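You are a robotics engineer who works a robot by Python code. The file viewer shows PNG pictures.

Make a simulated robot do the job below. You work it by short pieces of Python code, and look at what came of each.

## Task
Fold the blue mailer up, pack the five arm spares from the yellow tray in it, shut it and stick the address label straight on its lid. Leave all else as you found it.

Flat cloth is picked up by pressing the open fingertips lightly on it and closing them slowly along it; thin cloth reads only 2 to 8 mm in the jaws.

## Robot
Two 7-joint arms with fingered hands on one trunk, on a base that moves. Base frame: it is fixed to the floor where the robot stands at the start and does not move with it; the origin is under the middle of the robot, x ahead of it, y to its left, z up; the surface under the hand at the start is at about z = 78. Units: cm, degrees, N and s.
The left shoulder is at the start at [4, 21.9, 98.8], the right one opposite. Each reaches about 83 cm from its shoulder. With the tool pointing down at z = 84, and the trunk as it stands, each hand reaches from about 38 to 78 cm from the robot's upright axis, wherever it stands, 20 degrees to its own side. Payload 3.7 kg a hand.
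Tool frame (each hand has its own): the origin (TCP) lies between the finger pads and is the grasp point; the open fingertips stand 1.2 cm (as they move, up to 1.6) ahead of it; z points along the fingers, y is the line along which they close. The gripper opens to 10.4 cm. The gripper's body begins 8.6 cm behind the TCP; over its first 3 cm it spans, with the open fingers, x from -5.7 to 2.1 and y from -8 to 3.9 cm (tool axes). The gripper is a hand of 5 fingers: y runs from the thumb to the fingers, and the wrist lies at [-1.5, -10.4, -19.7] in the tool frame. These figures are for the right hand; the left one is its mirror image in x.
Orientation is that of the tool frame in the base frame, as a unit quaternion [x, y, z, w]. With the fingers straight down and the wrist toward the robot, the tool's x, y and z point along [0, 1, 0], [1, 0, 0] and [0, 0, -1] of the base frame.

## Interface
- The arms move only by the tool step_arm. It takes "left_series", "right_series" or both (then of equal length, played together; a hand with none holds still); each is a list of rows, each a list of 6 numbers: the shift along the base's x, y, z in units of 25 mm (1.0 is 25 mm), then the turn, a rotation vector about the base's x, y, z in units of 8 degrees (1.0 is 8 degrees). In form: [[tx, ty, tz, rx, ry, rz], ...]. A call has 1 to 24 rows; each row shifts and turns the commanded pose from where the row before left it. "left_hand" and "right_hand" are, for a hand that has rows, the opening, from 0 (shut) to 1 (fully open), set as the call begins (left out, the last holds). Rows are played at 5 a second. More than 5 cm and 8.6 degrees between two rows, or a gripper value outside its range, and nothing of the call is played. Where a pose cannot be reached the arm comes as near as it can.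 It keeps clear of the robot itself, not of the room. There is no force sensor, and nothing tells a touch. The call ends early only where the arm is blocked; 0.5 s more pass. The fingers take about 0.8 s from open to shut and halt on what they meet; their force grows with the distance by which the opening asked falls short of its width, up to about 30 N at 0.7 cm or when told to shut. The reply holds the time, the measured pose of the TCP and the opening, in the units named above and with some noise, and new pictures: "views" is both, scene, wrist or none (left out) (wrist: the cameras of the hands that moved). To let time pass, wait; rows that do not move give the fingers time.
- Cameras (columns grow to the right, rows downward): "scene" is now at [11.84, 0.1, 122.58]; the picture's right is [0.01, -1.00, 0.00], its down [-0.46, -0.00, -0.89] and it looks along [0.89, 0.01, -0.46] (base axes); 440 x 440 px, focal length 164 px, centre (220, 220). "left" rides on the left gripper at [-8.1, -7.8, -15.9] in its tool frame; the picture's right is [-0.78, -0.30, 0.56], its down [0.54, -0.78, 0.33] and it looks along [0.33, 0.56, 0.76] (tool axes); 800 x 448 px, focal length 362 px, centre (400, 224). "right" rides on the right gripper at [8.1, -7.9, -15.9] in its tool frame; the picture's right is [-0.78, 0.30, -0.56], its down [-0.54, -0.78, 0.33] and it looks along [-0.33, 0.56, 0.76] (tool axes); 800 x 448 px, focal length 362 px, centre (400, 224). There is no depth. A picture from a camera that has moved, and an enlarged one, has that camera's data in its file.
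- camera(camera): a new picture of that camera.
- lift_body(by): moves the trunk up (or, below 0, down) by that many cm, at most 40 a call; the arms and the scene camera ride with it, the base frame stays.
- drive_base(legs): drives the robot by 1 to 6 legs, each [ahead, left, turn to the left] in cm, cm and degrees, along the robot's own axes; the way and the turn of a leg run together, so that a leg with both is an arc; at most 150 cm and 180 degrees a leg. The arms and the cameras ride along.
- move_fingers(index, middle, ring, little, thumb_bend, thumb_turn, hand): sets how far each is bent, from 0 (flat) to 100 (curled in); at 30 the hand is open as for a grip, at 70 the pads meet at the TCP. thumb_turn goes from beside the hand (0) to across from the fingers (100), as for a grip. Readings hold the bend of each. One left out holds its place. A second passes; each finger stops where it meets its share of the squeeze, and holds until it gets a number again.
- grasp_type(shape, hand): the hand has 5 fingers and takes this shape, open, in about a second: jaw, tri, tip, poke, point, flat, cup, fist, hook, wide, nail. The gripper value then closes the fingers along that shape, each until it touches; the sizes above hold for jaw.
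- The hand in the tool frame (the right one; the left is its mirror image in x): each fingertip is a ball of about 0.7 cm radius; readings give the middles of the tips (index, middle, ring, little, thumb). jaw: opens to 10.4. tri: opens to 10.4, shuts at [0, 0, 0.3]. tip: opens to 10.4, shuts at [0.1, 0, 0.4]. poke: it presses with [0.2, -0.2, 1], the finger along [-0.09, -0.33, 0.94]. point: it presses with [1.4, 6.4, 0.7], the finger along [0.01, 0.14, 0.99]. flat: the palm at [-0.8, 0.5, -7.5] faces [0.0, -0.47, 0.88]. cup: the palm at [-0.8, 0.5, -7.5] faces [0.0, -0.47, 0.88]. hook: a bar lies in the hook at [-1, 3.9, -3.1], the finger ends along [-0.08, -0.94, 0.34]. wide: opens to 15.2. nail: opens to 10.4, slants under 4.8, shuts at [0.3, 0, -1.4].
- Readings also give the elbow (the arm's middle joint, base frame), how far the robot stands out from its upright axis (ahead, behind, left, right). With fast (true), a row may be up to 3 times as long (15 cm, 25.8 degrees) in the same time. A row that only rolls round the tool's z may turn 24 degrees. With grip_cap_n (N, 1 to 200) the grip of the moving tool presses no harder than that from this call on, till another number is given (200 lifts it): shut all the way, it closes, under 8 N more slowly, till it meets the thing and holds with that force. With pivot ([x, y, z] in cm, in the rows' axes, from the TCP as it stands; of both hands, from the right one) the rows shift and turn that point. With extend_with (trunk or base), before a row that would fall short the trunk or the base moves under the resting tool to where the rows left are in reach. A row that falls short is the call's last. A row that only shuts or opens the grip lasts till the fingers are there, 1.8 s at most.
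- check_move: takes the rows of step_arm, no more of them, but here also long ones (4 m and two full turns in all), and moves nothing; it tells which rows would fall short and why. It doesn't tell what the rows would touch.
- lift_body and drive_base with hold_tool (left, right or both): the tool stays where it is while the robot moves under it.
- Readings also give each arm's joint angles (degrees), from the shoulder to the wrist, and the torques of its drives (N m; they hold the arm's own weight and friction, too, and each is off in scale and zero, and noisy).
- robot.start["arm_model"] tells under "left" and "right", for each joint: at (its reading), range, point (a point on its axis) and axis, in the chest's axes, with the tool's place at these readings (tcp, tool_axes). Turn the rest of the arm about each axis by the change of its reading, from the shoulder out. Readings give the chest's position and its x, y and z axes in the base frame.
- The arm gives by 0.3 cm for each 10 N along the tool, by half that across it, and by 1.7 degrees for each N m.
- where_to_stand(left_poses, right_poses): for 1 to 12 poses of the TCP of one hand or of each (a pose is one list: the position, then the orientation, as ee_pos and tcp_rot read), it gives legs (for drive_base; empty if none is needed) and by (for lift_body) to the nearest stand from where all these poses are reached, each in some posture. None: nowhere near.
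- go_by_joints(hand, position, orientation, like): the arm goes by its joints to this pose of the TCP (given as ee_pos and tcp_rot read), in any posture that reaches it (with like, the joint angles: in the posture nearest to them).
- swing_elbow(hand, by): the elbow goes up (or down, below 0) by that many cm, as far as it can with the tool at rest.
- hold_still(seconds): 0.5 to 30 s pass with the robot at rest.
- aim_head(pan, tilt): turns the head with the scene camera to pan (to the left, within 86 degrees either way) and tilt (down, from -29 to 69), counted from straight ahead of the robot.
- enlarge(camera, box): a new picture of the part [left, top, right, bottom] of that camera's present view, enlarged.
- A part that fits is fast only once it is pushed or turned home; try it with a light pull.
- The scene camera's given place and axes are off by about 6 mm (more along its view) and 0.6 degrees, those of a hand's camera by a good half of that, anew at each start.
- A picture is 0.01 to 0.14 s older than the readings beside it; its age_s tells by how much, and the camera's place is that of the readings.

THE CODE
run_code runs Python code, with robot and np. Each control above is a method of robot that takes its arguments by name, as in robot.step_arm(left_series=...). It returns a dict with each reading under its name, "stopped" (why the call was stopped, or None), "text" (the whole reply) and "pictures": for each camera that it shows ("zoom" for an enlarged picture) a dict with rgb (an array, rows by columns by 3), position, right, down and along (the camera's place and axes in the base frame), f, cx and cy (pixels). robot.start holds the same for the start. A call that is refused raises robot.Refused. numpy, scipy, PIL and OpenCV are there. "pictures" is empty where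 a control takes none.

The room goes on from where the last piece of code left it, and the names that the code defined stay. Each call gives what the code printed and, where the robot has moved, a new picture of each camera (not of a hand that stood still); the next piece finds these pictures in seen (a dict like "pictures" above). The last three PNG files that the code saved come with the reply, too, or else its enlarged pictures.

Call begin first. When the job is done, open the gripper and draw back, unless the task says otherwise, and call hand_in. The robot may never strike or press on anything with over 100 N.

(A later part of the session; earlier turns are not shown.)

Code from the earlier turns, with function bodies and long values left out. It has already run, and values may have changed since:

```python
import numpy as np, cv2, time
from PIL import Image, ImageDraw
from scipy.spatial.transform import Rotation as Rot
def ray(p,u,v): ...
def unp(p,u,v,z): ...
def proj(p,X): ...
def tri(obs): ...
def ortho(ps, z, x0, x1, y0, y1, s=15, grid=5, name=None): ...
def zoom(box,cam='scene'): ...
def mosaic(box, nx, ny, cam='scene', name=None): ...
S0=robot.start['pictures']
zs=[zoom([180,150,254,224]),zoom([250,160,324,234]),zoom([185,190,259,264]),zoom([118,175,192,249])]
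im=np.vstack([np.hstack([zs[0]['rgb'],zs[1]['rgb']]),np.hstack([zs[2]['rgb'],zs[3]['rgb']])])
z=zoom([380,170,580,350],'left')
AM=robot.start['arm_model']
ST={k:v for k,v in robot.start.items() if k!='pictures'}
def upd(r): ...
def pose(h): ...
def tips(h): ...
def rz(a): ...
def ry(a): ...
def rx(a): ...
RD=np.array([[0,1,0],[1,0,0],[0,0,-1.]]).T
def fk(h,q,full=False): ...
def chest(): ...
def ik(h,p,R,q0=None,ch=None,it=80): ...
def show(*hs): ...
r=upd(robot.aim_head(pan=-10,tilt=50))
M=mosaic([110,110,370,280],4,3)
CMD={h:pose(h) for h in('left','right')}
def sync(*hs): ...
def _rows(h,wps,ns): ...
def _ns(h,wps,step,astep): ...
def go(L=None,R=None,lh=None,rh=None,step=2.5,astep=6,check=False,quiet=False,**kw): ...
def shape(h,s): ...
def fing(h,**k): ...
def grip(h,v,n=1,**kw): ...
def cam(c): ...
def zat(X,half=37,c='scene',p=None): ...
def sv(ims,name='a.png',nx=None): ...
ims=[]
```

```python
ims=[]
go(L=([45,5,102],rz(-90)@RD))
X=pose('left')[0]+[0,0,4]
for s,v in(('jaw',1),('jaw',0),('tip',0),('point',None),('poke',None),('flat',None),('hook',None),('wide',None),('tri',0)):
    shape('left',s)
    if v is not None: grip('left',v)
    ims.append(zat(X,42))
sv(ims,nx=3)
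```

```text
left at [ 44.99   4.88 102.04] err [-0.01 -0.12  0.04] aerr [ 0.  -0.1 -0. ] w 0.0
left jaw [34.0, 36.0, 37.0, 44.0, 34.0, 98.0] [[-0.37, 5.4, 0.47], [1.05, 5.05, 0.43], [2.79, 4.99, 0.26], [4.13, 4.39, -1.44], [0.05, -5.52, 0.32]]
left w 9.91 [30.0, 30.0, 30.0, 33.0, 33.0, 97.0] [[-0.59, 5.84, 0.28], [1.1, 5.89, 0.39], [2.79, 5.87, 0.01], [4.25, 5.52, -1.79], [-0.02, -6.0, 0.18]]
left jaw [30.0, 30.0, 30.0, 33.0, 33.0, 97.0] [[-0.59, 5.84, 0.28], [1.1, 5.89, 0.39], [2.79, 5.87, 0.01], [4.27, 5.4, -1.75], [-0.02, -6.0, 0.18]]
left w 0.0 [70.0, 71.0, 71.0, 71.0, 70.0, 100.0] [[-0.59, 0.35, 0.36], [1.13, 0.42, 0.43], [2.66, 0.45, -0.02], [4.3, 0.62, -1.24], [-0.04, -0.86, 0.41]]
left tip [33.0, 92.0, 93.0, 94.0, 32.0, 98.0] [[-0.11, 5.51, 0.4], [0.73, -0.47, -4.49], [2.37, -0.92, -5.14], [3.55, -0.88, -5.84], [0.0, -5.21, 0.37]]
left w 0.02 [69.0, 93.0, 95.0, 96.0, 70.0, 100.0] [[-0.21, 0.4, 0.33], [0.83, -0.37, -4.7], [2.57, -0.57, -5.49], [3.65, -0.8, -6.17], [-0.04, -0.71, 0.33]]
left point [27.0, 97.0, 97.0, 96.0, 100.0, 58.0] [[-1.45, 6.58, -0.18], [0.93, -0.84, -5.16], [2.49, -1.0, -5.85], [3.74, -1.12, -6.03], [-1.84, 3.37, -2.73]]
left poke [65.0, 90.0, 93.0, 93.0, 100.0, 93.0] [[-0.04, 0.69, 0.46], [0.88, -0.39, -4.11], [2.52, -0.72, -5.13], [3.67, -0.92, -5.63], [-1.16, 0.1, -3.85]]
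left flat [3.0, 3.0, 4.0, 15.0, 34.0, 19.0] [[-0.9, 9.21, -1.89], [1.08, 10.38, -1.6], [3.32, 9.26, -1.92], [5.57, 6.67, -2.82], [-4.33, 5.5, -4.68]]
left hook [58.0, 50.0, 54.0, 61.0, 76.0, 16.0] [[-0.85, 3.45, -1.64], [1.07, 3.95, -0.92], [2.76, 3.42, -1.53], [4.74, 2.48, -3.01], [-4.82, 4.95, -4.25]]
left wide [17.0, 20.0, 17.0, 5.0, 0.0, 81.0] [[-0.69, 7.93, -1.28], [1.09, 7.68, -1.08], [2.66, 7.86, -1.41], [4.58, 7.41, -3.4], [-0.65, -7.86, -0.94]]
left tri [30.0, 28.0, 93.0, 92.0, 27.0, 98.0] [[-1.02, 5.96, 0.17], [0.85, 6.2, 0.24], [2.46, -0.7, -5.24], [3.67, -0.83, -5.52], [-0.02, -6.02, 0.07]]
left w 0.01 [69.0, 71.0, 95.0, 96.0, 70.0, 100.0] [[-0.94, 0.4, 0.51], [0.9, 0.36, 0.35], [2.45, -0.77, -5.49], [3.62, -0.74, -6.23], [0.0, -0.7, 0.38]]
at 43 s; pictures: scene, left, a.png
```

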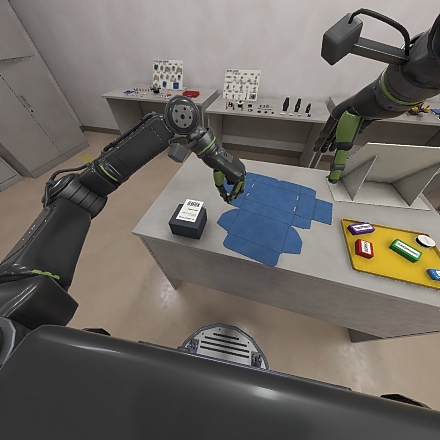

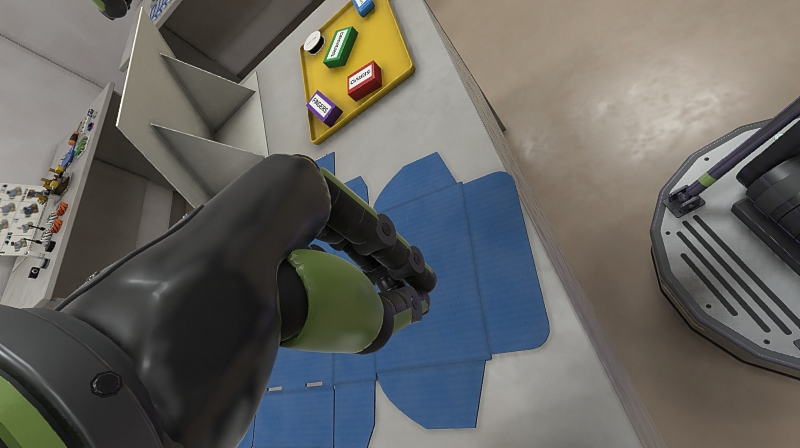

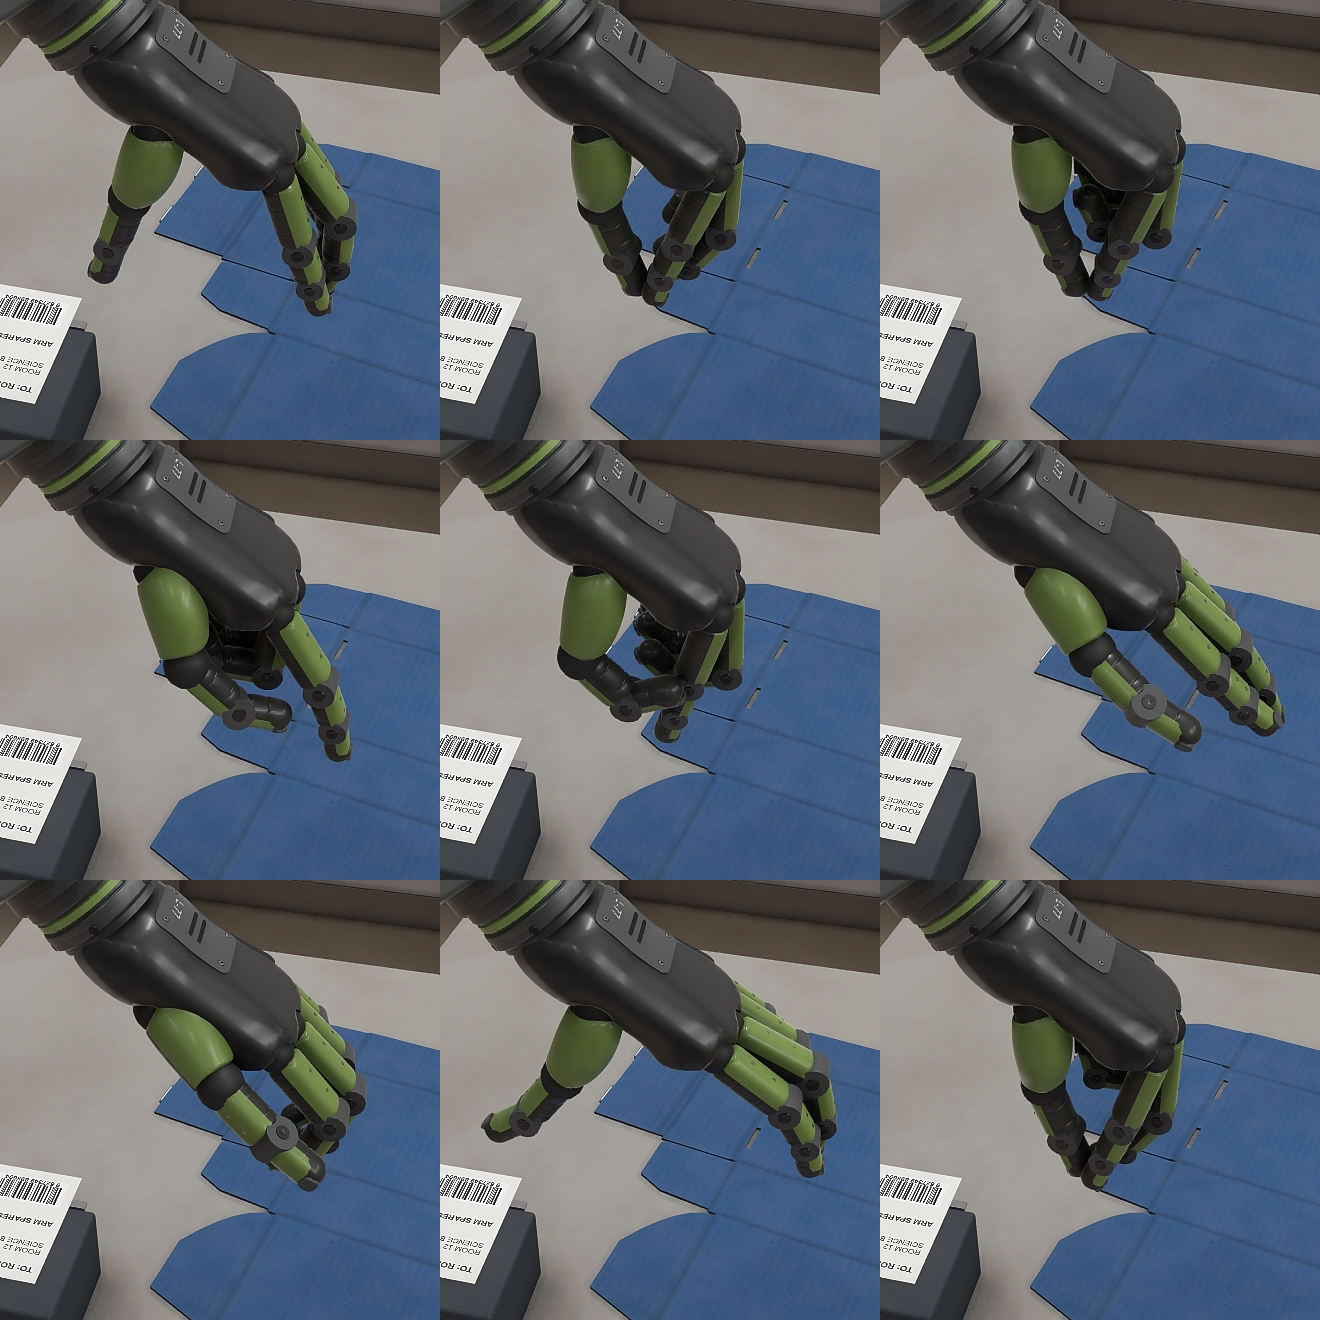

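```python
p=cam('scene');c=p['position'];print(c)
X=np.array([42,5,118.]);d=(X-c)/np.linalg.norm(X-c)
yv=np.array([0,-1,0.]);yv-=d*(yv@d);yv/=np.linalg.norm(yv)
Rv=np.array([d,yv,np.cross(d,yv)]).T;print(Rv)
go(L=(X,Rv),check=True)
go(L=(X,Rv))
shape('left','nail')
upd(robot.aim_head(pan=10,tilt=35))
def toolview(h,p,name=None,s=45,x=0,yr=(-8,8),zr=(-9,3)):
    P,R=pose(h);ys=np.arange(yr[0],yr[1],1/s);zs=np.arange(zr[0],zr[1],1/s)
    Y,Z=np.meshgrid(ys,zs);Xs=P+np.stack([np.full_like(Y,x),Y,Z],-1)@R.T
    uv=proj(p,Xs).astype(np.float32)-.5
    im=cv2.remap(np.ascontiguousarray(p['rgb']),uv[...,0],uv[...,1],cv2.INTER_CUBIC)
    I=Image.fromarray((255*(im/255.)**0.6).astype(np.uint8));d=ImageDraw.Draw(I)
    for y in range(yr[0],yr[1]):
        d.text(((y-yr[0])*s,0),str(y),fill='red')
        for z in range(zr[0],zr[1]):
            a,b=(y-yr[0])*s,(z-zr[0])*s;d.ellipse([a-1,b-1,a+1,b+1],fill='red');d.text((0,b),str(z),fill='red')
    for t in ST[h+'_fingertips']:
        a,b=(t[1]-yr[0])*s,(t[2]-zr[0])*s;d.ellipse([a-3,b-3,a+3,b+3],fill='yellow')
    return I
ims=[]
for v in(0.44,0.15):
    grip('left',v,n=3);ims.append(toolview('left',zat(X+[0,0,2],40)))
sv(ims)
```

```text
[ 10.28   1.37 134.01]
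[[ 0.89  0.09 -0.45]
 [ 0.1  -0.99  0.  ]
 [-0.45 -0.05 -0.89]]
every row is in reach
left fingertips at the last pose, as now bent (base frame): [[40.9, 4.6, 118.3], [42.6, 4.9, 117.5], [46.7, 5.9, 122.2], [47.9, 6.1, 122.2], [41.8, 5.2, 118.1]]
left at [ 42.07   4.83 118.24] err [ 0.07 -0.17  0.24] aerr [0.  0.1 0.1] w 0.01
left nail [34.0, 92.0, 98.0, 99.0, 32.0, 98.0] [[-0.23, 5.2, 0.41], [0.95, -0.52, -4.52], [2.51, -0.77, -5.89], [3.61, -0.7, -6.44], [0.03, -5.32, 0.43]]
left w 4.55 [61.0, 93.0, 95.0, 96.0, 39.0, 100.0] [[-0.15, 2.91, -1.29], [0.89, -0.38, -4.7], [2.5, -0.76, -5.5], [3.57, -0.82, -6.26], [-0.08, -3.18, -1.4]]
left w 1.56 [73.0, 93.0, 95.0, 96.0, 50.0, 100.0] [[-0.31, 1.44, -1.42], [0.89, -0.31, -4.78], [2.5, -0.76, -5.5], [3.57, -0.82, -6.26], [-0.22, -1.5, -1.43]]
at 52 s; pictures: scene, left, a.png
```

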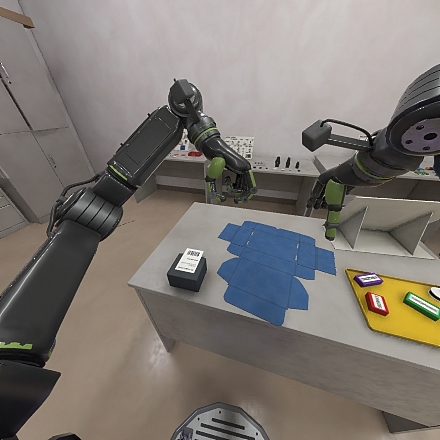

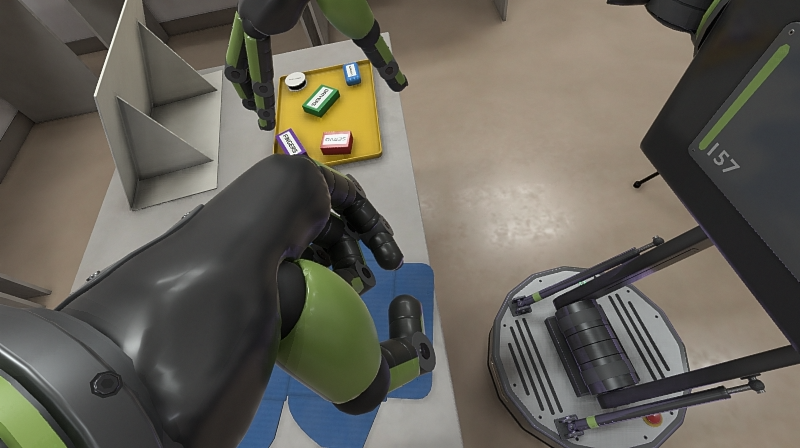

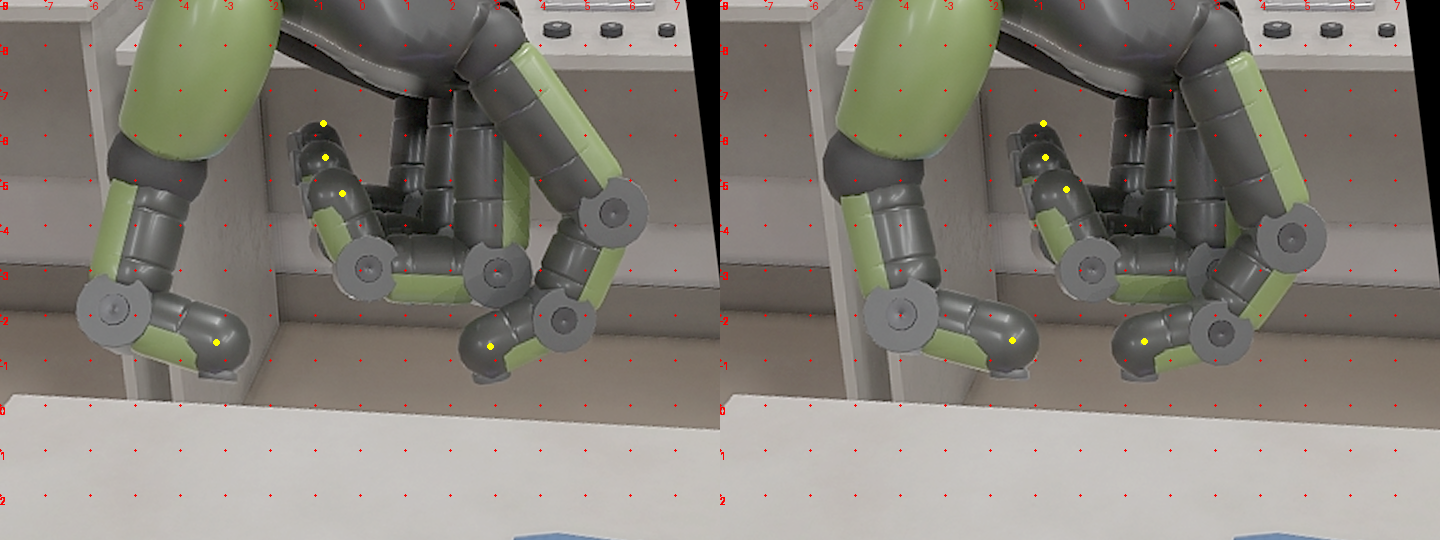

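```python
VIEWS=[('left',[S0['left']]),('right',[S0['right']]),('scene',M)]
shape('left','jaw')
def wshot(c): 
    p=cam(c);VIEWS.append((c,[p]));return p
ims=[]
for pl,al in(([58,18,108],-30),([60,10,100],-60),([62,14,104],0)):
    go(L=(pl,rz(al)@RD));ims.append(wshot('left'))
go(L=([45,28,108],RD))
for pl,al in(([60,-28,108],10),([60,-26,100],50),([55,-14,102],-15)):
    go(R=(pl,rz(al)@RD));ims.append(wshot('right'))
go(R=([42,-32,112],RD))
for pan,tilt in((0,40),(-30,55),(20,50)):
    p=upd(robot.aim_head(pan=pan,tilt=tilt))['pictures']['scene']
    uv=proj(p,[[38,15,78],[38,-43,78],[96,15,78],[96,-43,78]]);l,t=uv.min(0);r_,b=uv.max(0)
    VIEWS.append(('scene',mosaic([l,t,r_,b],2,2)))
sv([cv2.resize(i['rgb'],None,fx=.5,fy=.5) for i in ims],nx=3)
```

```text
left jaw [31.0, 35.0, 36.0, 41.0, 33.0, 97.0] [[-0.59, 5.63, 0.29], [1.27, 5.29, 0.38], [2.92, 5.09, 0.21], [4.11, 4.81, -1.46], [-0.07, -5.61, 0.17]]
left at [ 57.89  17.9  107.98] err [-0.11 -0.1  -0.02] aerr [ 0.1  0.1 -0.4] w 9.89
left at [ 60.04  10.01 100.07] err [0.04 0.01 0.07] aerr [ 0.1  0.1 -0.2] w 9.89
left at [ 61.95  13.95 104.06] err [-0.05 -0.05  0.06] aerr [ 0.   0.  -0.2] w 9.89
left at [ 44.78  27.95 108.04] err [-0.22 -0.05  0.04] aerr [-0.1  0.1 -0.2] w 9.89
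right at [ 59.71 -28.11 108.09] err [-0.29 -0.11  0.09] aerr [ 0.2  0.  -0. ] w 10.38
right at [ 59.88 -25.98 100.06] err [-0.12  0.02  0.06] aerr [ 0.  -0.   0.1] w 10.38
right at [ 55.05 -14.1  102.02] err [ 0.05 -0.1   0.02] aerr [-0.2 -0.1  0.3] w 10.38
right at [ 41.94 -31.96 112.19] err [-0.06  0.04  0.19] aerr [-0.2 -0.2  0.2] w 10.38
at 77 s; pictures: scene, right, left, a.png
```

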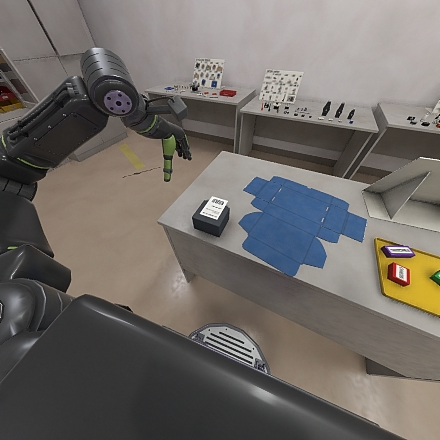

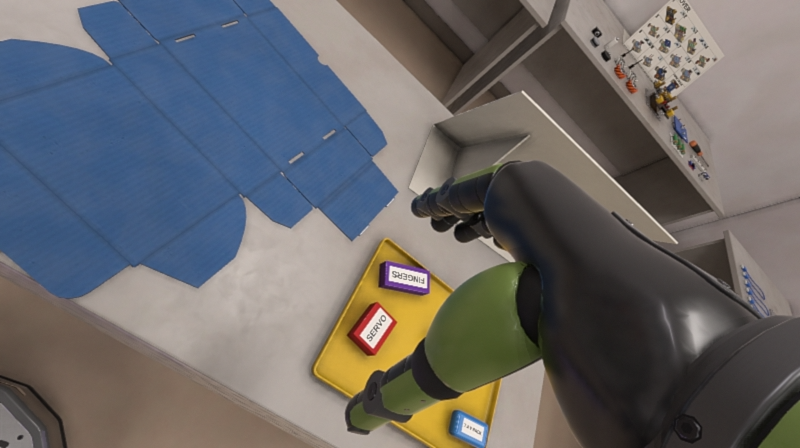

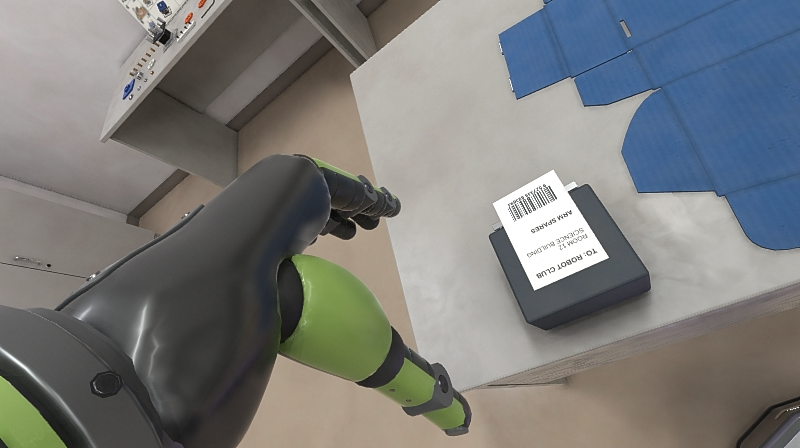

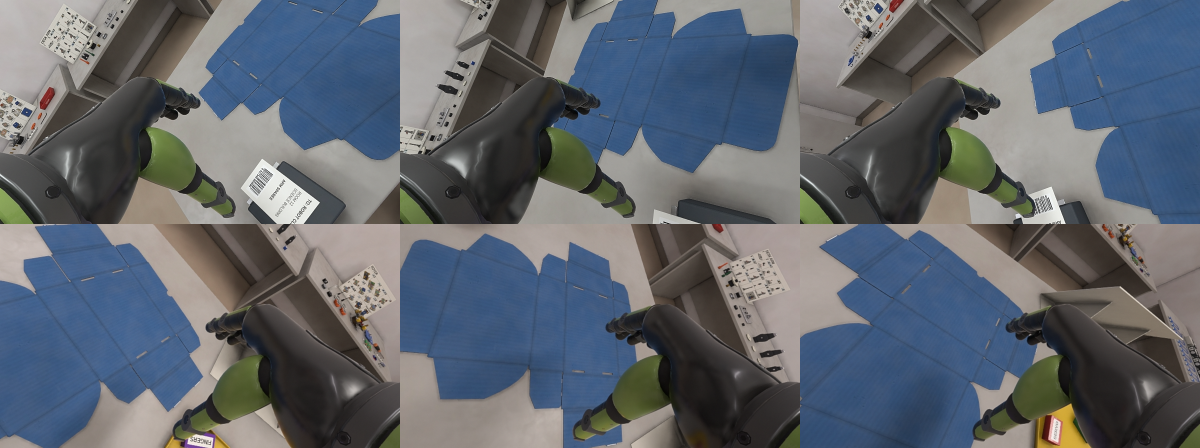

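```python
from scipy.optimize import least_squares
s_=20;X0,X1,Y0,Y1=30,102,-50,22
def blu(ps):
    a=np.array(ortho(ps,78.3,X0,X1,Y0,Y1,s=s_,grid=0)).astype(np.float32)
    return cv2.GaussianBlur(a[...,2]-a[...,0],(0,0),1.5),a.sum(2)>0
ref,_=blu(M)
kp=[(90.7,10.3),(76.5,14.4),(94.3,1.1),(90,-18),(83.8,-36.1),(75.9,-42.1),(61.6,-38),(58,-28.8),(68.6,8.5),(64.8,1.6),(54.4,10.6),(50,5.2),(44,6),(38.5,-13.5),(44,-16),(44.8,-23),(58.3,-20.8),(83.4,-3.7),(75.4,-1.5),(77,-26.2),(69,-24),(89,2.6),(78.7,-34.8),(73.8,7.2),(63.2,-30.4)]
OBS=[]
for vi,(c,ps) in enumerate(VIEWS):
    im,ok=blu(ps);n=0
    for k,(x,y) in enumerate(kp):
        i,j=int((X1-x)*s_),int((Y1-y)*s_);T=ref[i-36:i+36,j-36:j+36];W_=im[i-76:i+76,j-76:j+76]
        m=cv2.matchTemplate(W_,T,cv2.TM_CCOEFF_NORMED);_,mx,_,(a,b)=cv2.minMaxLoc(m)
        if mx<0.93 or not ok[i-76+b:i-4+b,j-76+a:j-4+a].all():continue
        P=np.array([x-(b-40)/s_,y-(a-40)/s_,78.3]);OBS.append((vi,k,P));n+=1
    print(vi,c,n,end='; ')
CN=['scene','left','right']
def cR(p):return np.array([p['right'],p['down'],p['along']],float).T
# reference (un-zoomed) axes: zooms keep the axes of their camera
def res(v,pr=True):
    out=[];z=v[18];pts=v[19:].reshape(-1,2)
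    for vi,k,P in OBS:
        c,ps=VIEWS[vi];p=ps[0];d=v[6*CN.index(c):][:6];R=cR(p);o=np.array(p['position'])
        dr=R@Rot.from_rotvec(np.radians(d[3:])).apply(R.T@(P-o));o2=o+R@d[:3]
        Q=o2+dr*(z-o2[2])/dr[2];out+=list((Q[:2]-pts[k])/0.15)
    if pr:
        out+=list(v[:6]/0.6*2)+list(v[6:18]/0.35*2)+list((pts-np.array(kp)).ravel()/5)
    return np.array(out)
v0=np.r_[np.zeros(18),78.3,np.ravel(kp)]
so=least_squares(res,v0,loss='soft_l1');v=so.x
print();print(v[:18].reshape(3,6),v[18]);print('rms before/after',np.std(res(v0,False))*.15,np.std(res(v,False))*.15)
print([np.allclose(q['along'],M[0]['along']) for q in M])
DEL={c:v[6*i:6*i+6] for i,c in enumerate(CN)}
```

```text
0 left 10; 1 right 16; 2 scene 19; 3 left 15; 4 left 16; 5 left 10; 6 right 17; 7 right 19; 8 right 14; 9 scene 20; 10 scene 19; 11 scene 22; 
[[ 0.01  0.29  0.15  0.22  0.04  0.26]
 [ 0.02  0.01  0.05 -0.14 -0.01 -0.03]
 [-0.41 -0.18  0.03 -0.24 -0.43  0.1 ]] 78.05917542846278
rms before/after 0.4478851855452771 0.12671449771671053
[True, True, True, True, True, True, True, True, True, True, True, True]
at 77 s; pictures: none, as the robot has not moved
```

```python
def fix(p,c):
    if p.get('fixed'):return p
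    p=dict(p);R=cR(p);d=DEL[c];p['position']=np.array(p['position'])+R@d[:3]
    R2=R@Rot.from_rotvec(np.radians(d[3:])).as_matrix();p['right'],p['down'],p['along']=R2.T;p['fixed']=True;return p
def cam(c): return fix(robot.camera(camera=c)['pictures'][c],c)
def zoom(box,cam='scene'): return fix(robot.enlarge(camera=cam,box=[int(b) for b in box])['pictures']['zoom'],cam)
def xf(p,o,ang):
    # camera expressed in a frame with origin o (xy) turned by ang
    p=dict(p);R=rz(-ang);p['position']=R@(np.array(p['position'])-[o[0],o[1],0])
    for k in('right','down','along'):p[k]=R@np.array(p[k])
    return p
pts=v[19:].reshape(-1,2);sl=pts[17:21];print(sl)
cB=sl.mean(0);d=(sl[0]+sl[1]-sl[2]-sl[3]);aB=np.degrees(np.arctan2(-d[0],d[1]));print(cB,aB)
ps=[xf(fix(p,'scene'),cB,aB) for p in M]
ortho(ps,78.06,-40,18,-30,30,s=20,grid=2,name='a.png')
```

```text
[[ 83.81  -3.91]
 [ 75.73  -1.66]
 [ 77.2  -26.42]
 [ 69.12 -24.14]]
[ 76.46 -14.03] -16.371831469806423
at 77 s; pictures: a.png
```

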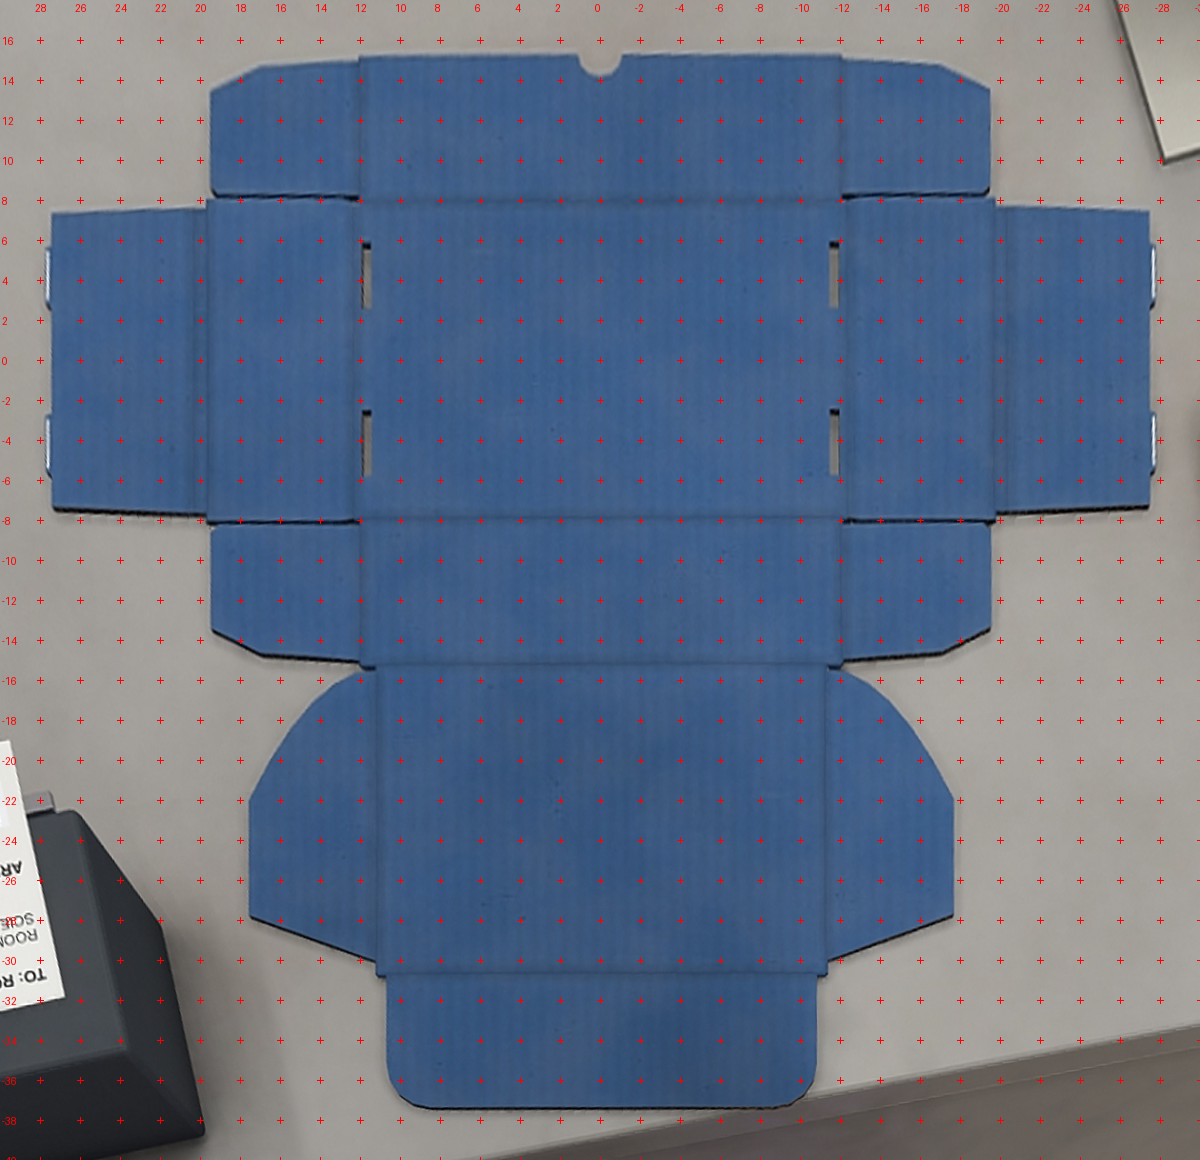

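```python
# working frame: origin FO (base xy), turned by FA
FO=np.array([38.6,-12.,0]);FA=-5.4
def toW(p): return rz(-FA)@(np.array(p,float)-FO)
def toB(p): return rz(FA)@np.array(p,float)+FO
def poseB(h): return np.array(ST[h+'_ee_pos'],float),Rot.from_quat(ST[h+'_tcp_rot']).as_matrix()
def pose(h):
    p,R=poseB(h);return toW(p),rz(-FA)@R
def chest(): return toW(ST['chest position']),rz(-FA)@np.array(ST['chest axes'],float).T
def setframe(o,a):
    global FO,FA
    C={h:(toB(CMD[h][0]),rz(FA)@CMD[h][1]) for h in CMD}
    FO=np.array([o[0],o[1],0.]);FA=a
    for h in C: CMD[h]=(toW(C[h][0]),rz(-FA)@C[h][1])
_rows0=_rows
def _rows(h,wps,ns):
    rows,ps=_rows0(h,wps,ns);R=rz(FA)
    return [list(R@np.array(r[:3]))+list(R@np.array(r[3:])) for r in rows],ps
def cam(c): return xf(fix(robot.camera(camera=c)['pictures'][c],c),FO,FA)
def zoom(box,cam='scene'): return xf(fix(robot.enlarge(camera=cam,box=[int(b) for b in box])['pictures']['zoom'],cam),FO,FA)
def drive(*legs,**k):
    r=upd(robot.drive_base(legs=[[float(x) for x in l] for l in legs],**k));sync();print('robot',ST['robot x, y, heading'],'chest W',chest()[0]);return r
def lift(by,**k):
    r=upd(robot.lift_body(by=by,**k));sync();print('chest W',chest()[0]);return r
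def head(pan,tilt): upd(robot.aim_head(pan=pan,tilt=tilt))
def top(x0,x1,y0,y1,z=78.1,s=14,n=(2,2),name='a.png',grid=5):
    p=cam('scene');uv=proj(p,[[x,y,z] for x in(x0,x1) for y in(y0,y1)]);l,t=np.clip(uv.min(0),2,437);r_,b=np.clip(uv.max(0),2,437)
    ps=mosaic([l,t,r_,b],*n);ortho(ps,z,x0,x1,y0,y1,s=s,name=name,grid=grid);return ps
sync()
print(toW([0.18,-0.05,0]))
tgt=toB([-33,0,0]);print(tgt)
drive([0,0,-5.3])
d=rz(-ST['robot x, y, heading'][2])@(tgt-np.r_[ST['robot x, y, heading'][:2],0])
drive([d[0],d[1],0])
head(0,50)
ps=top(-8,72,-45,45,s=11,n=(3,2))
show()
```

```text
[-39.37   8.28   0.  ]
[ 5.75 -8.89  0.  ]
robot [-0.46, -0.16, -5.1] chest W [-39.47   8.28 113.81]
robot [6.11, -8.57, -5.5] chest W [-32.36   0.   113.73]
left p [ 12.16  27.96 108.1 ] z [-0.  0. -1.] y [ 1.  0. -0.] w 9.89 q [ 90  66 -60 120  75 -93  49] elb [29.0, 39.45, 114.51]
right p [  9.46 -31.89 112.13] z [ 0. -0. -1.] y [1. 0. 0.] w 10.38 q [ 88  71 -49 118  81 -99  42] elb [17.17, -61.66, 114.84]
at 81 s; pictures: scene, right, left, a.png
```

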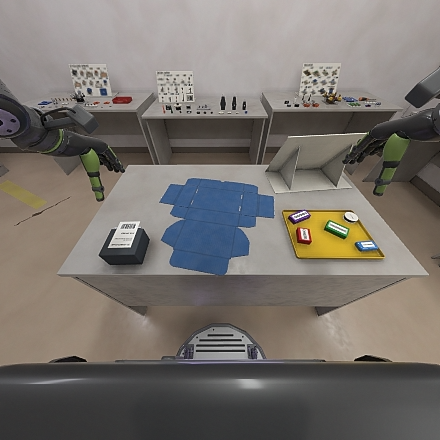

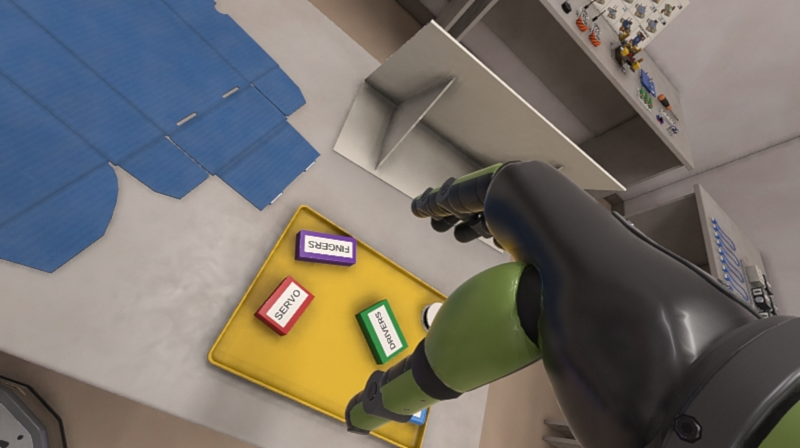

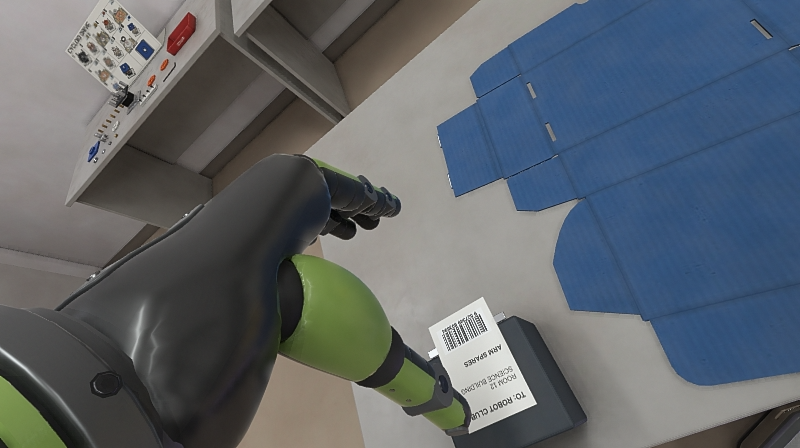

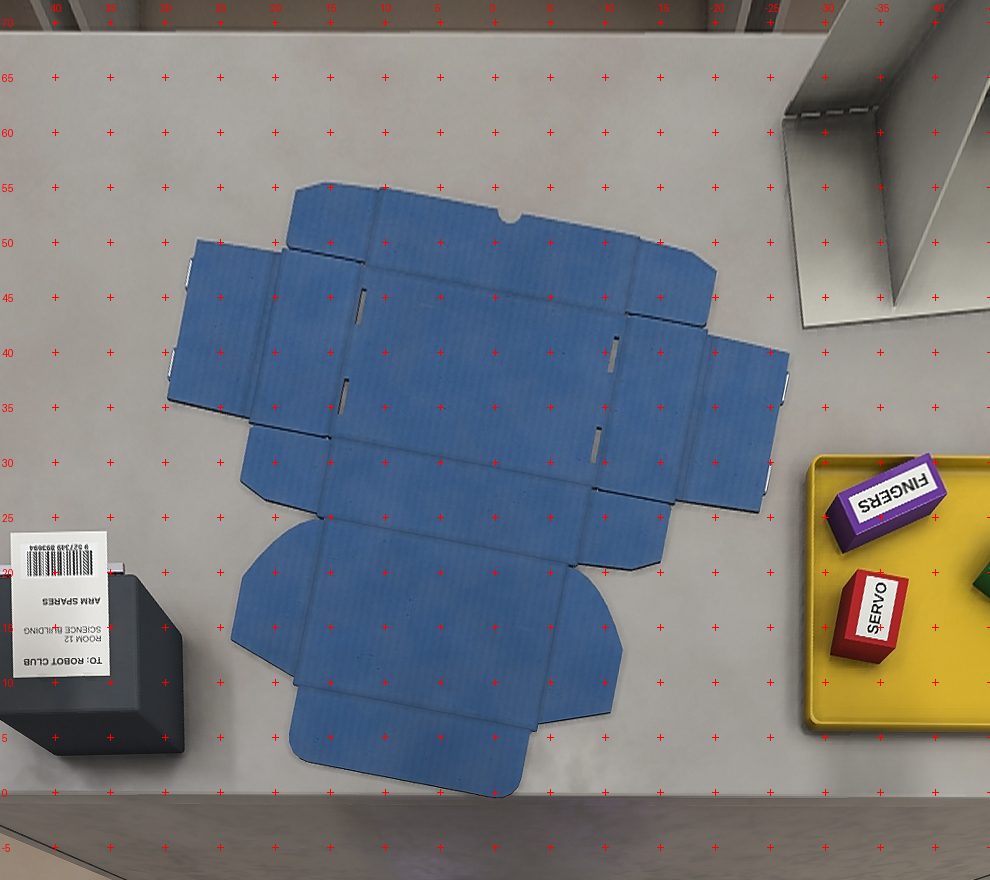

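```python
def tq(h): return np.array(ST[h+'_joint torques'],float)
def force(h,t0,t1=None):
    pp,RR,pts,axs=fk(h,ST[h+'_joint angles'],True)
    J=np.cross(axs,(pp-pts)/100);dt=(tq(h) if t1 is None else t1)-t0
    w=np.array([1,1,1,1,2,2,2.])
    return -chest()[1]@np.linalg.lstsq(J*w[:,None],dt*w,rcond=None)[0]
shape('left','tri');grip('left',0.25)
RL=rz(-60)@RD
go(L=[([15,8,100],RL),([15,8,82],RL)])
go(L=([15,8,80.2],RL),step=.6)
t0=tq('left')
for z in np.arange(79.9,78.3,-.2):
    go(L=([15,8,z],RL),quiet=True)
    print(round(z,2),pose('left')[0]-CMD['left'][0],tips('left')[[0,1,4],2],force('left',t0),ST['left_bend'])
    if force('left',t0)[2]>9:break
```

```text
left tri [31.0, 30.0, 92.0, 93.0, 33.0, 100.0] [[-0.8, 5.61, 0.42], [0.93, 5.82, 0.38], [2.46, -0.74, -5.12], [3.7, -0.82, -5.58], [-0.1, -5.86, 0.19]]
left w 2.5 [61.0, 61.0, 95.0, 96.0, 61.0, 100.0] [[-0.95, 1.94, 0.45], [0.89, 1.92, 0.37], [2.58, -0.72, -5.58], [3.59, -0.83, -6.2], [0.0, -2.0, 0.33]]
left at [15.11  8.26 81.89] err [ 0.11  0.26 -0.11] aerr [ 0.3 -0.  -0.2] w 2.57
left at [15.03  8.08 80.15] err [ 0.03  0.08 -0.05] aerr [ 0.3 -0.  -0.2] w 2.57
79.9 [ 0.06  0.03 -0.03] [79.41 79.45 79.55] [-0.2   0.78  0.36] [61.0, 61.0, 95.0, 96.0, 60.0, 100.0]
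79.7 [-0.    0.07 -0.01] [79.23 79.27 79.37] [-0.11  0.62  0.7 ] [61.0, 61.0, 95.0, 96.0, 60.0, 100.0]
79.5 [ 0.12 -0.03 -0.1 ] [78.94 78.98 79.09] [0.57 1.92 2.33] [61.0, 61.0, 95.0, 96.0, 60.0, 100.0]
79.3 [ 0.12 -0.05  0.11] [78.95 78.99 79.1 ] [0.48 1.39 5.59] [61.0, 61.0, 95.0, 96.0, 60.0, 100.0]
79.1 [0.06 0.   0.47] [79.11 79.15 79.31] [-0.    2.08  9.25] [61.0, 61.0, 95.0, 96.0, 61.0, 100.0]
at 93 s; pictures: scene, left
```

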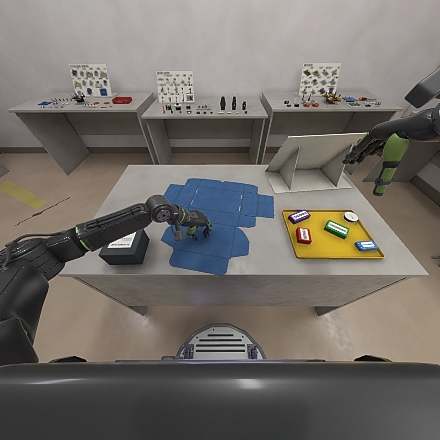

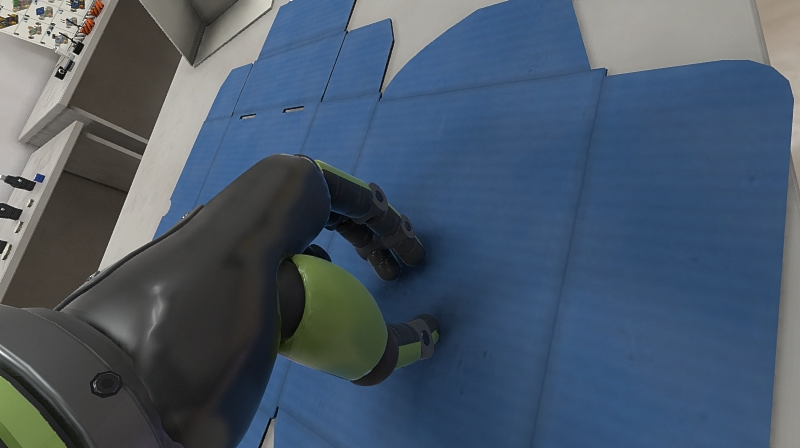

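```python
ZT=77.95
shape('right','nail');grip('right',0.44,n=3)
def ori(yaw,pitch=0,roll=0):
    # pitch>0: the fingers point more toward tool +y (thumb side lower); roll>0: about the tool's y
    return rz(yaw)@ry(-pitch)@rx(roll)@RD
def at(X,R,off): return (np.array(X,float)-R@np.array(off,float),R)
RN=ori(79,7);print(RN)
th=np.array(ST['right_fingertips'][4]);nb=np.array([0.19,0.982,0])
E=np.array([10.2,-11.0,0])
P=E-1.5*nb
go(R=[at(P+[0,0,100],RN,th),at(P+[0,0,81],RN,th)])
go(R=at(P+[0,0,79.5],RN,th),step=.5)
def touch(h,dz=0.15,F=3,nmax=12,d=(0,0,-1),verbose=True):
    t0=np.mean([tq(h)]+[tq(h) for _ in range(2) if go(**{h[0].upper():CMD[h]},quiet=True)],0);d=np.array(d,float)
    for i in range(nmax):
        go(**{h[0].upper():(CMD[h][0]+d*dz,None)},quiet=True);f=force(h,t0)
        if verbose:print(CMD[h][0],pose(h)[0]-CMD[h][0],'tipz',tips(h)[[0,4],2],'F',f)
        if -f@d>F:break
    return t0
t0=touch('right')
sv([zat(E+[0,0,79],60,'right')])
```

```text
right nail [31.0, 92.0, 93.0, 93.0, 30.0, 97.0] [[0.13, 5.76, 0.34], [-0.86, -0.32, -4.59], [-2.49, -0.65, -5.2], [-3.7, -0.89, -5.72], [0.02, -5.86, 0.22]]
right w 4.4 [62.0, 93.0, 95.0, 96.0, 40.0, 100.0] [[0.08, 2.97, -1.39], [-0.92, -0.46, -4.71], [-2.55, -0.74, -5.48], [-3.71, -0.93, -6.22], [-0.02, -3.03, -1.29]]
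[[-0.98  0.19  0.02]
 [ 0.19  0.97  0.12]
 [ 0.    0.12 -0.99]]
right at [10.41 -9.26 79.76] err [-0.09  0.1  -0.33] aerr [ 0.3 -0.2  0.1] w 4.41
right at [10.52 -9.42 78.51] err [ 0.02 -0.06 -0.08] aerr [ 0.3 -0.2  0.1] w 4.41
[10.5  -9.36 78.44] [ 0.09 -0.1  -0.17] tipz [80.03 79.16] F [-0.24 -0.6   0.77]
[10.5  -9.36 78.29] [-0.02 -0.08 -0.12] tipz [79.93 79.06] F [-0.04  0.39 -0.15]
[10.5  -9.36 78.14] [-0.03  0.02  0.  ] tipz [79.9  79.03] F [ 0.11  0.62 -0.69]
[10.5  -9.36 77.99] [-0.05  0.09 -0.18] tipz [79.57 78.7 ] F [-0.47 -1.22  1.07]
[10.5  -9.36 77.84] [-0.01  0.09 -0.08] tipz [79.52 78.65] F [ 0.37 -0.63  0.  ]
[10.5  -9.36 77.69] [-0.02  0.09  0.06] tipz [79.51 78.64] F [0.76 0.3  1.36]
[10.5  -9.36 77.54] [-0.04  0.08  0.17] tipz [79.46 78.78] F [-0.04 -1.04  5.47]
at 109 s; pictures: scene, right, a.png
```

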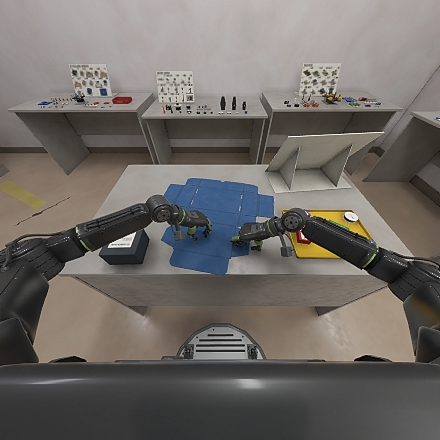

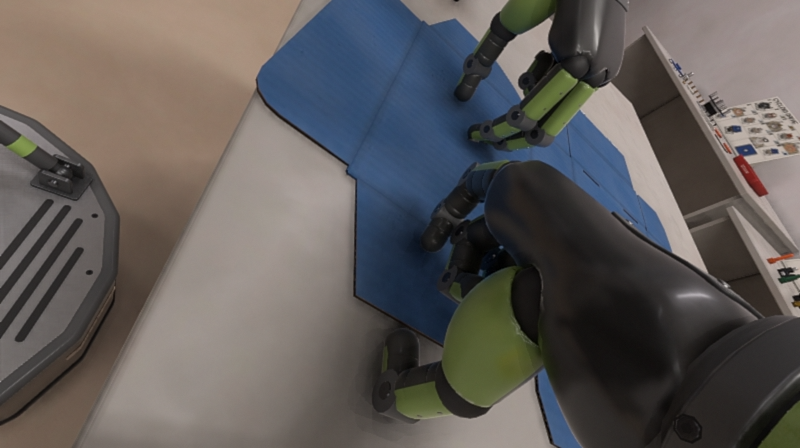

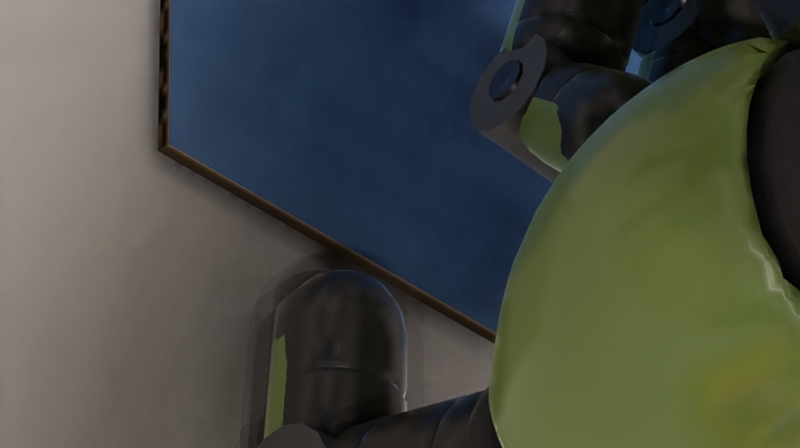

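```python
go(R=(CMD['right'][0]+[0,0,.08],None),quiet=True)
ims=[]
for i in range(6):
    go(R=(CMD['right'][0]+nb*.3,None),quiet=True)
    print(i,pose('right')[0]-CMD['right'][0],tips('right')[4],force('right',t0),ST['right_fingertips'][4])
    if i in(2,3,4,5): ims.append(zat(E+[0,0,79],50,'right'))
    if force('right',t0)@nb<-9:break
sv([cv2.resize(i['rgb'],None,fx=.6,fy=.6) for i in ims],nx=2)
```

```text
0 [ 0.12 -0.01  0.18] [  9.91 -12.41  78.83] [ 0.46 -2.38  4.49] [0.11, -3.27, -1.44]
1 [ 0.06 -0.08  0.03] [  9.81 -12.02  78.77] [-0.98 -2.74  5.08] [0.24, -3.11, -1.51]
2 [0.06 0.02 0.05] [ 10.05 -11.66  78.77] [-1.95 -2.74  5.43] [0.06, -3.11, -1.5]
3 [-0.01 -0.17  0.14] [  9.93 -11.66  78.78] [-2.1  -6.57  6.4 ] [0.13, -3.24, -1.42]
4 [-0.11 -0.36  0.07] [  9.89 -11.55  78.71] [-2.95 -9.53  6.28] [0.13, -3.24, -1.42]
at 113 s; pictures: scene, right, a.png
```

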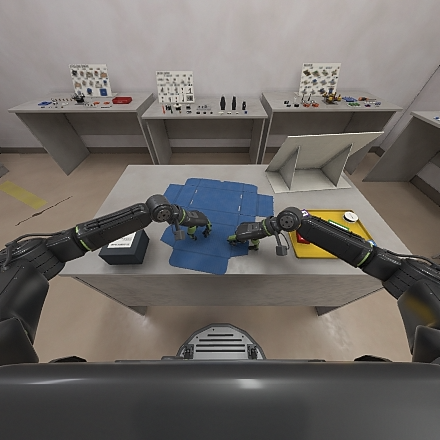

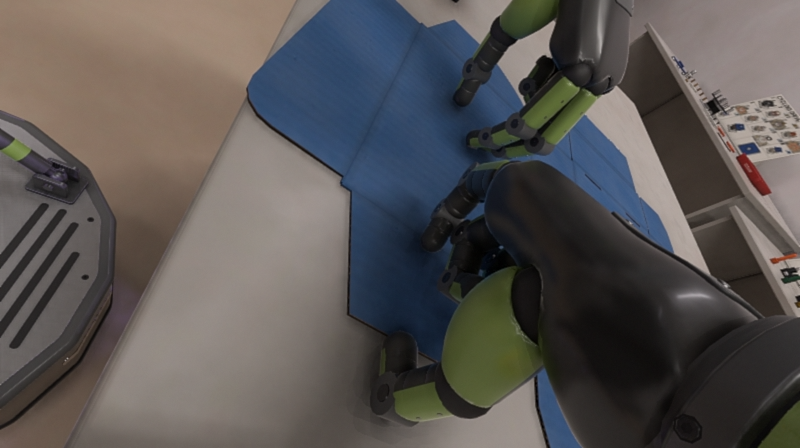

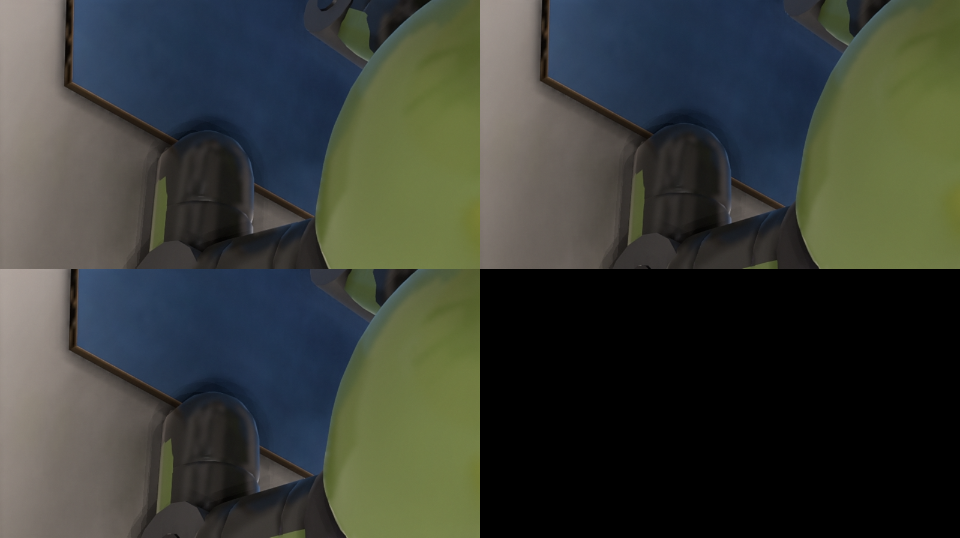

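```python
ims=[]
for i in range(5):
    go(R=(CMD['right'][0]+[0,0,.35]+nb*.04*i,None),quiet=True)
    print(i,pose('right')[0]-CMD['right'][0],tips('right')[4],force('right',t0),ST['right_fingertips'][4])
    if i in(1,2,3,4): ims.append(zat(E+[0,0,79],90,'right'))
sv([cv2.resize(i['rgb'],None,fx=.6,fy=.6) for i in ims],nx=2)
```

```text
0 [-0.01 -0.22 -0.21] [ 10.03 -11.29  78.73] [-1.77 -7.49  1.29] [0.12, -3.12, -1.36]
1 [ 0.03 -0.31 -0.32] [ 10.08 -11.22  79.08] [-0.56 -7.95 -1.44] [0.15, -2.99, -1.46]
2 [-0.15 -0.27 -0.18] [  9.91 -11.1   79.57] [-1.23 -7.74 -0.47] [0.15, -2.99, -1.46]
3 [-0.16 -0.27 -0.16] [ 10.   -11.1   79.96] [-0.12 -5.11 -2.06] [0.06, -3.09, -1.49]
4 [-0.   -0.25 -0.07] [ 10.18 -10.92  80.4 ] [-0.9  -5.56 -0.98] [0.06, -3.09, -1.49]
at 116 s; pictures: scene, right, a.png
```

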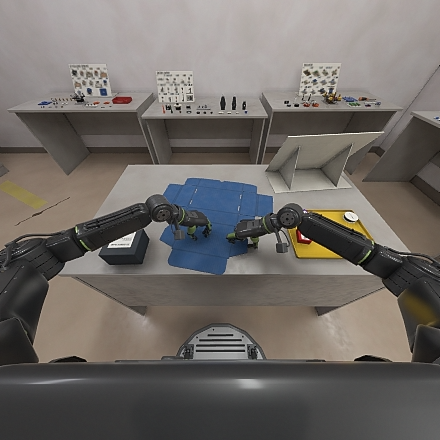

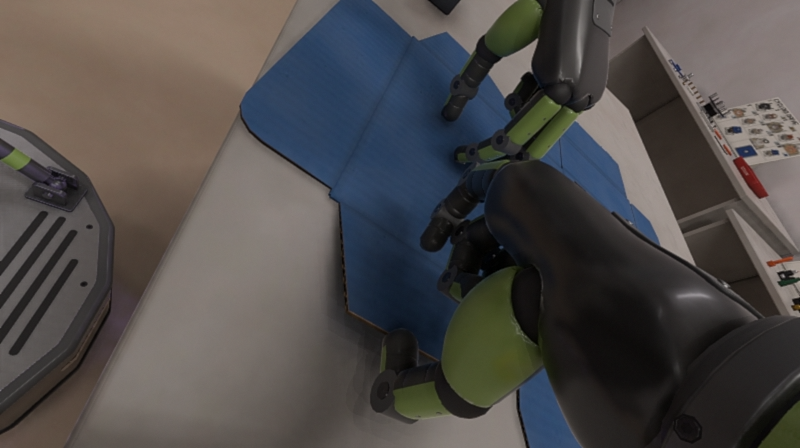

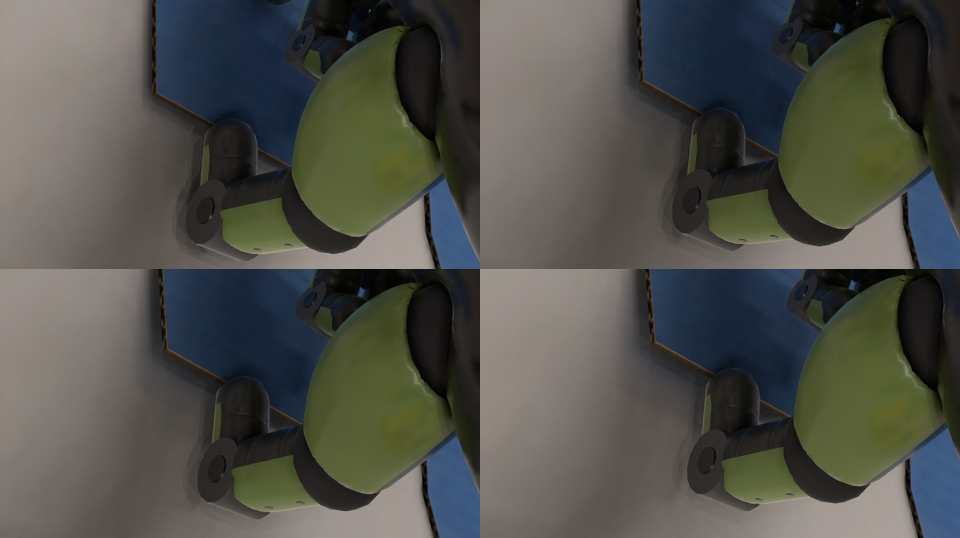

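```python
p0=CMD['right'][0].copy();a0=np.radians(15);Lf=6.4
wp=[(p0+nb*Lf*(np.cos(a0)-np.cos(a))+np.array([0,0,Lf*(np.sin(a)-np.sin(a0))]),None) for a in np.radians([20,25,30,35,40,45,50])]
go(R=wp,step=.6)
print(force('right',t0))
i1=cam('right');i2=zat(E+[0,3,81],30)
go(R=(CMD['right'][0]-nb*7,None),step=1)
i3=cam('right');i4=zat(E+[0,3,81],30)
sv([i1,i3],'a.png');sv([i2,i4],'b.png')
```

```text
right at [11.05 -5.35 82.58] err [-0.2   0.11 -0.04] aerr [ 0.1 -0.2  0.3] w 4.54
[-0.76 -0.81 -0.14]
right at [  9.78 -12.28  82.56] err [-0.14  0.06 -0.06] aerr [ 0.1 -0.2  0.1] w 4.54
at 120 s; pictures: scene, right, a.png, b.png
```

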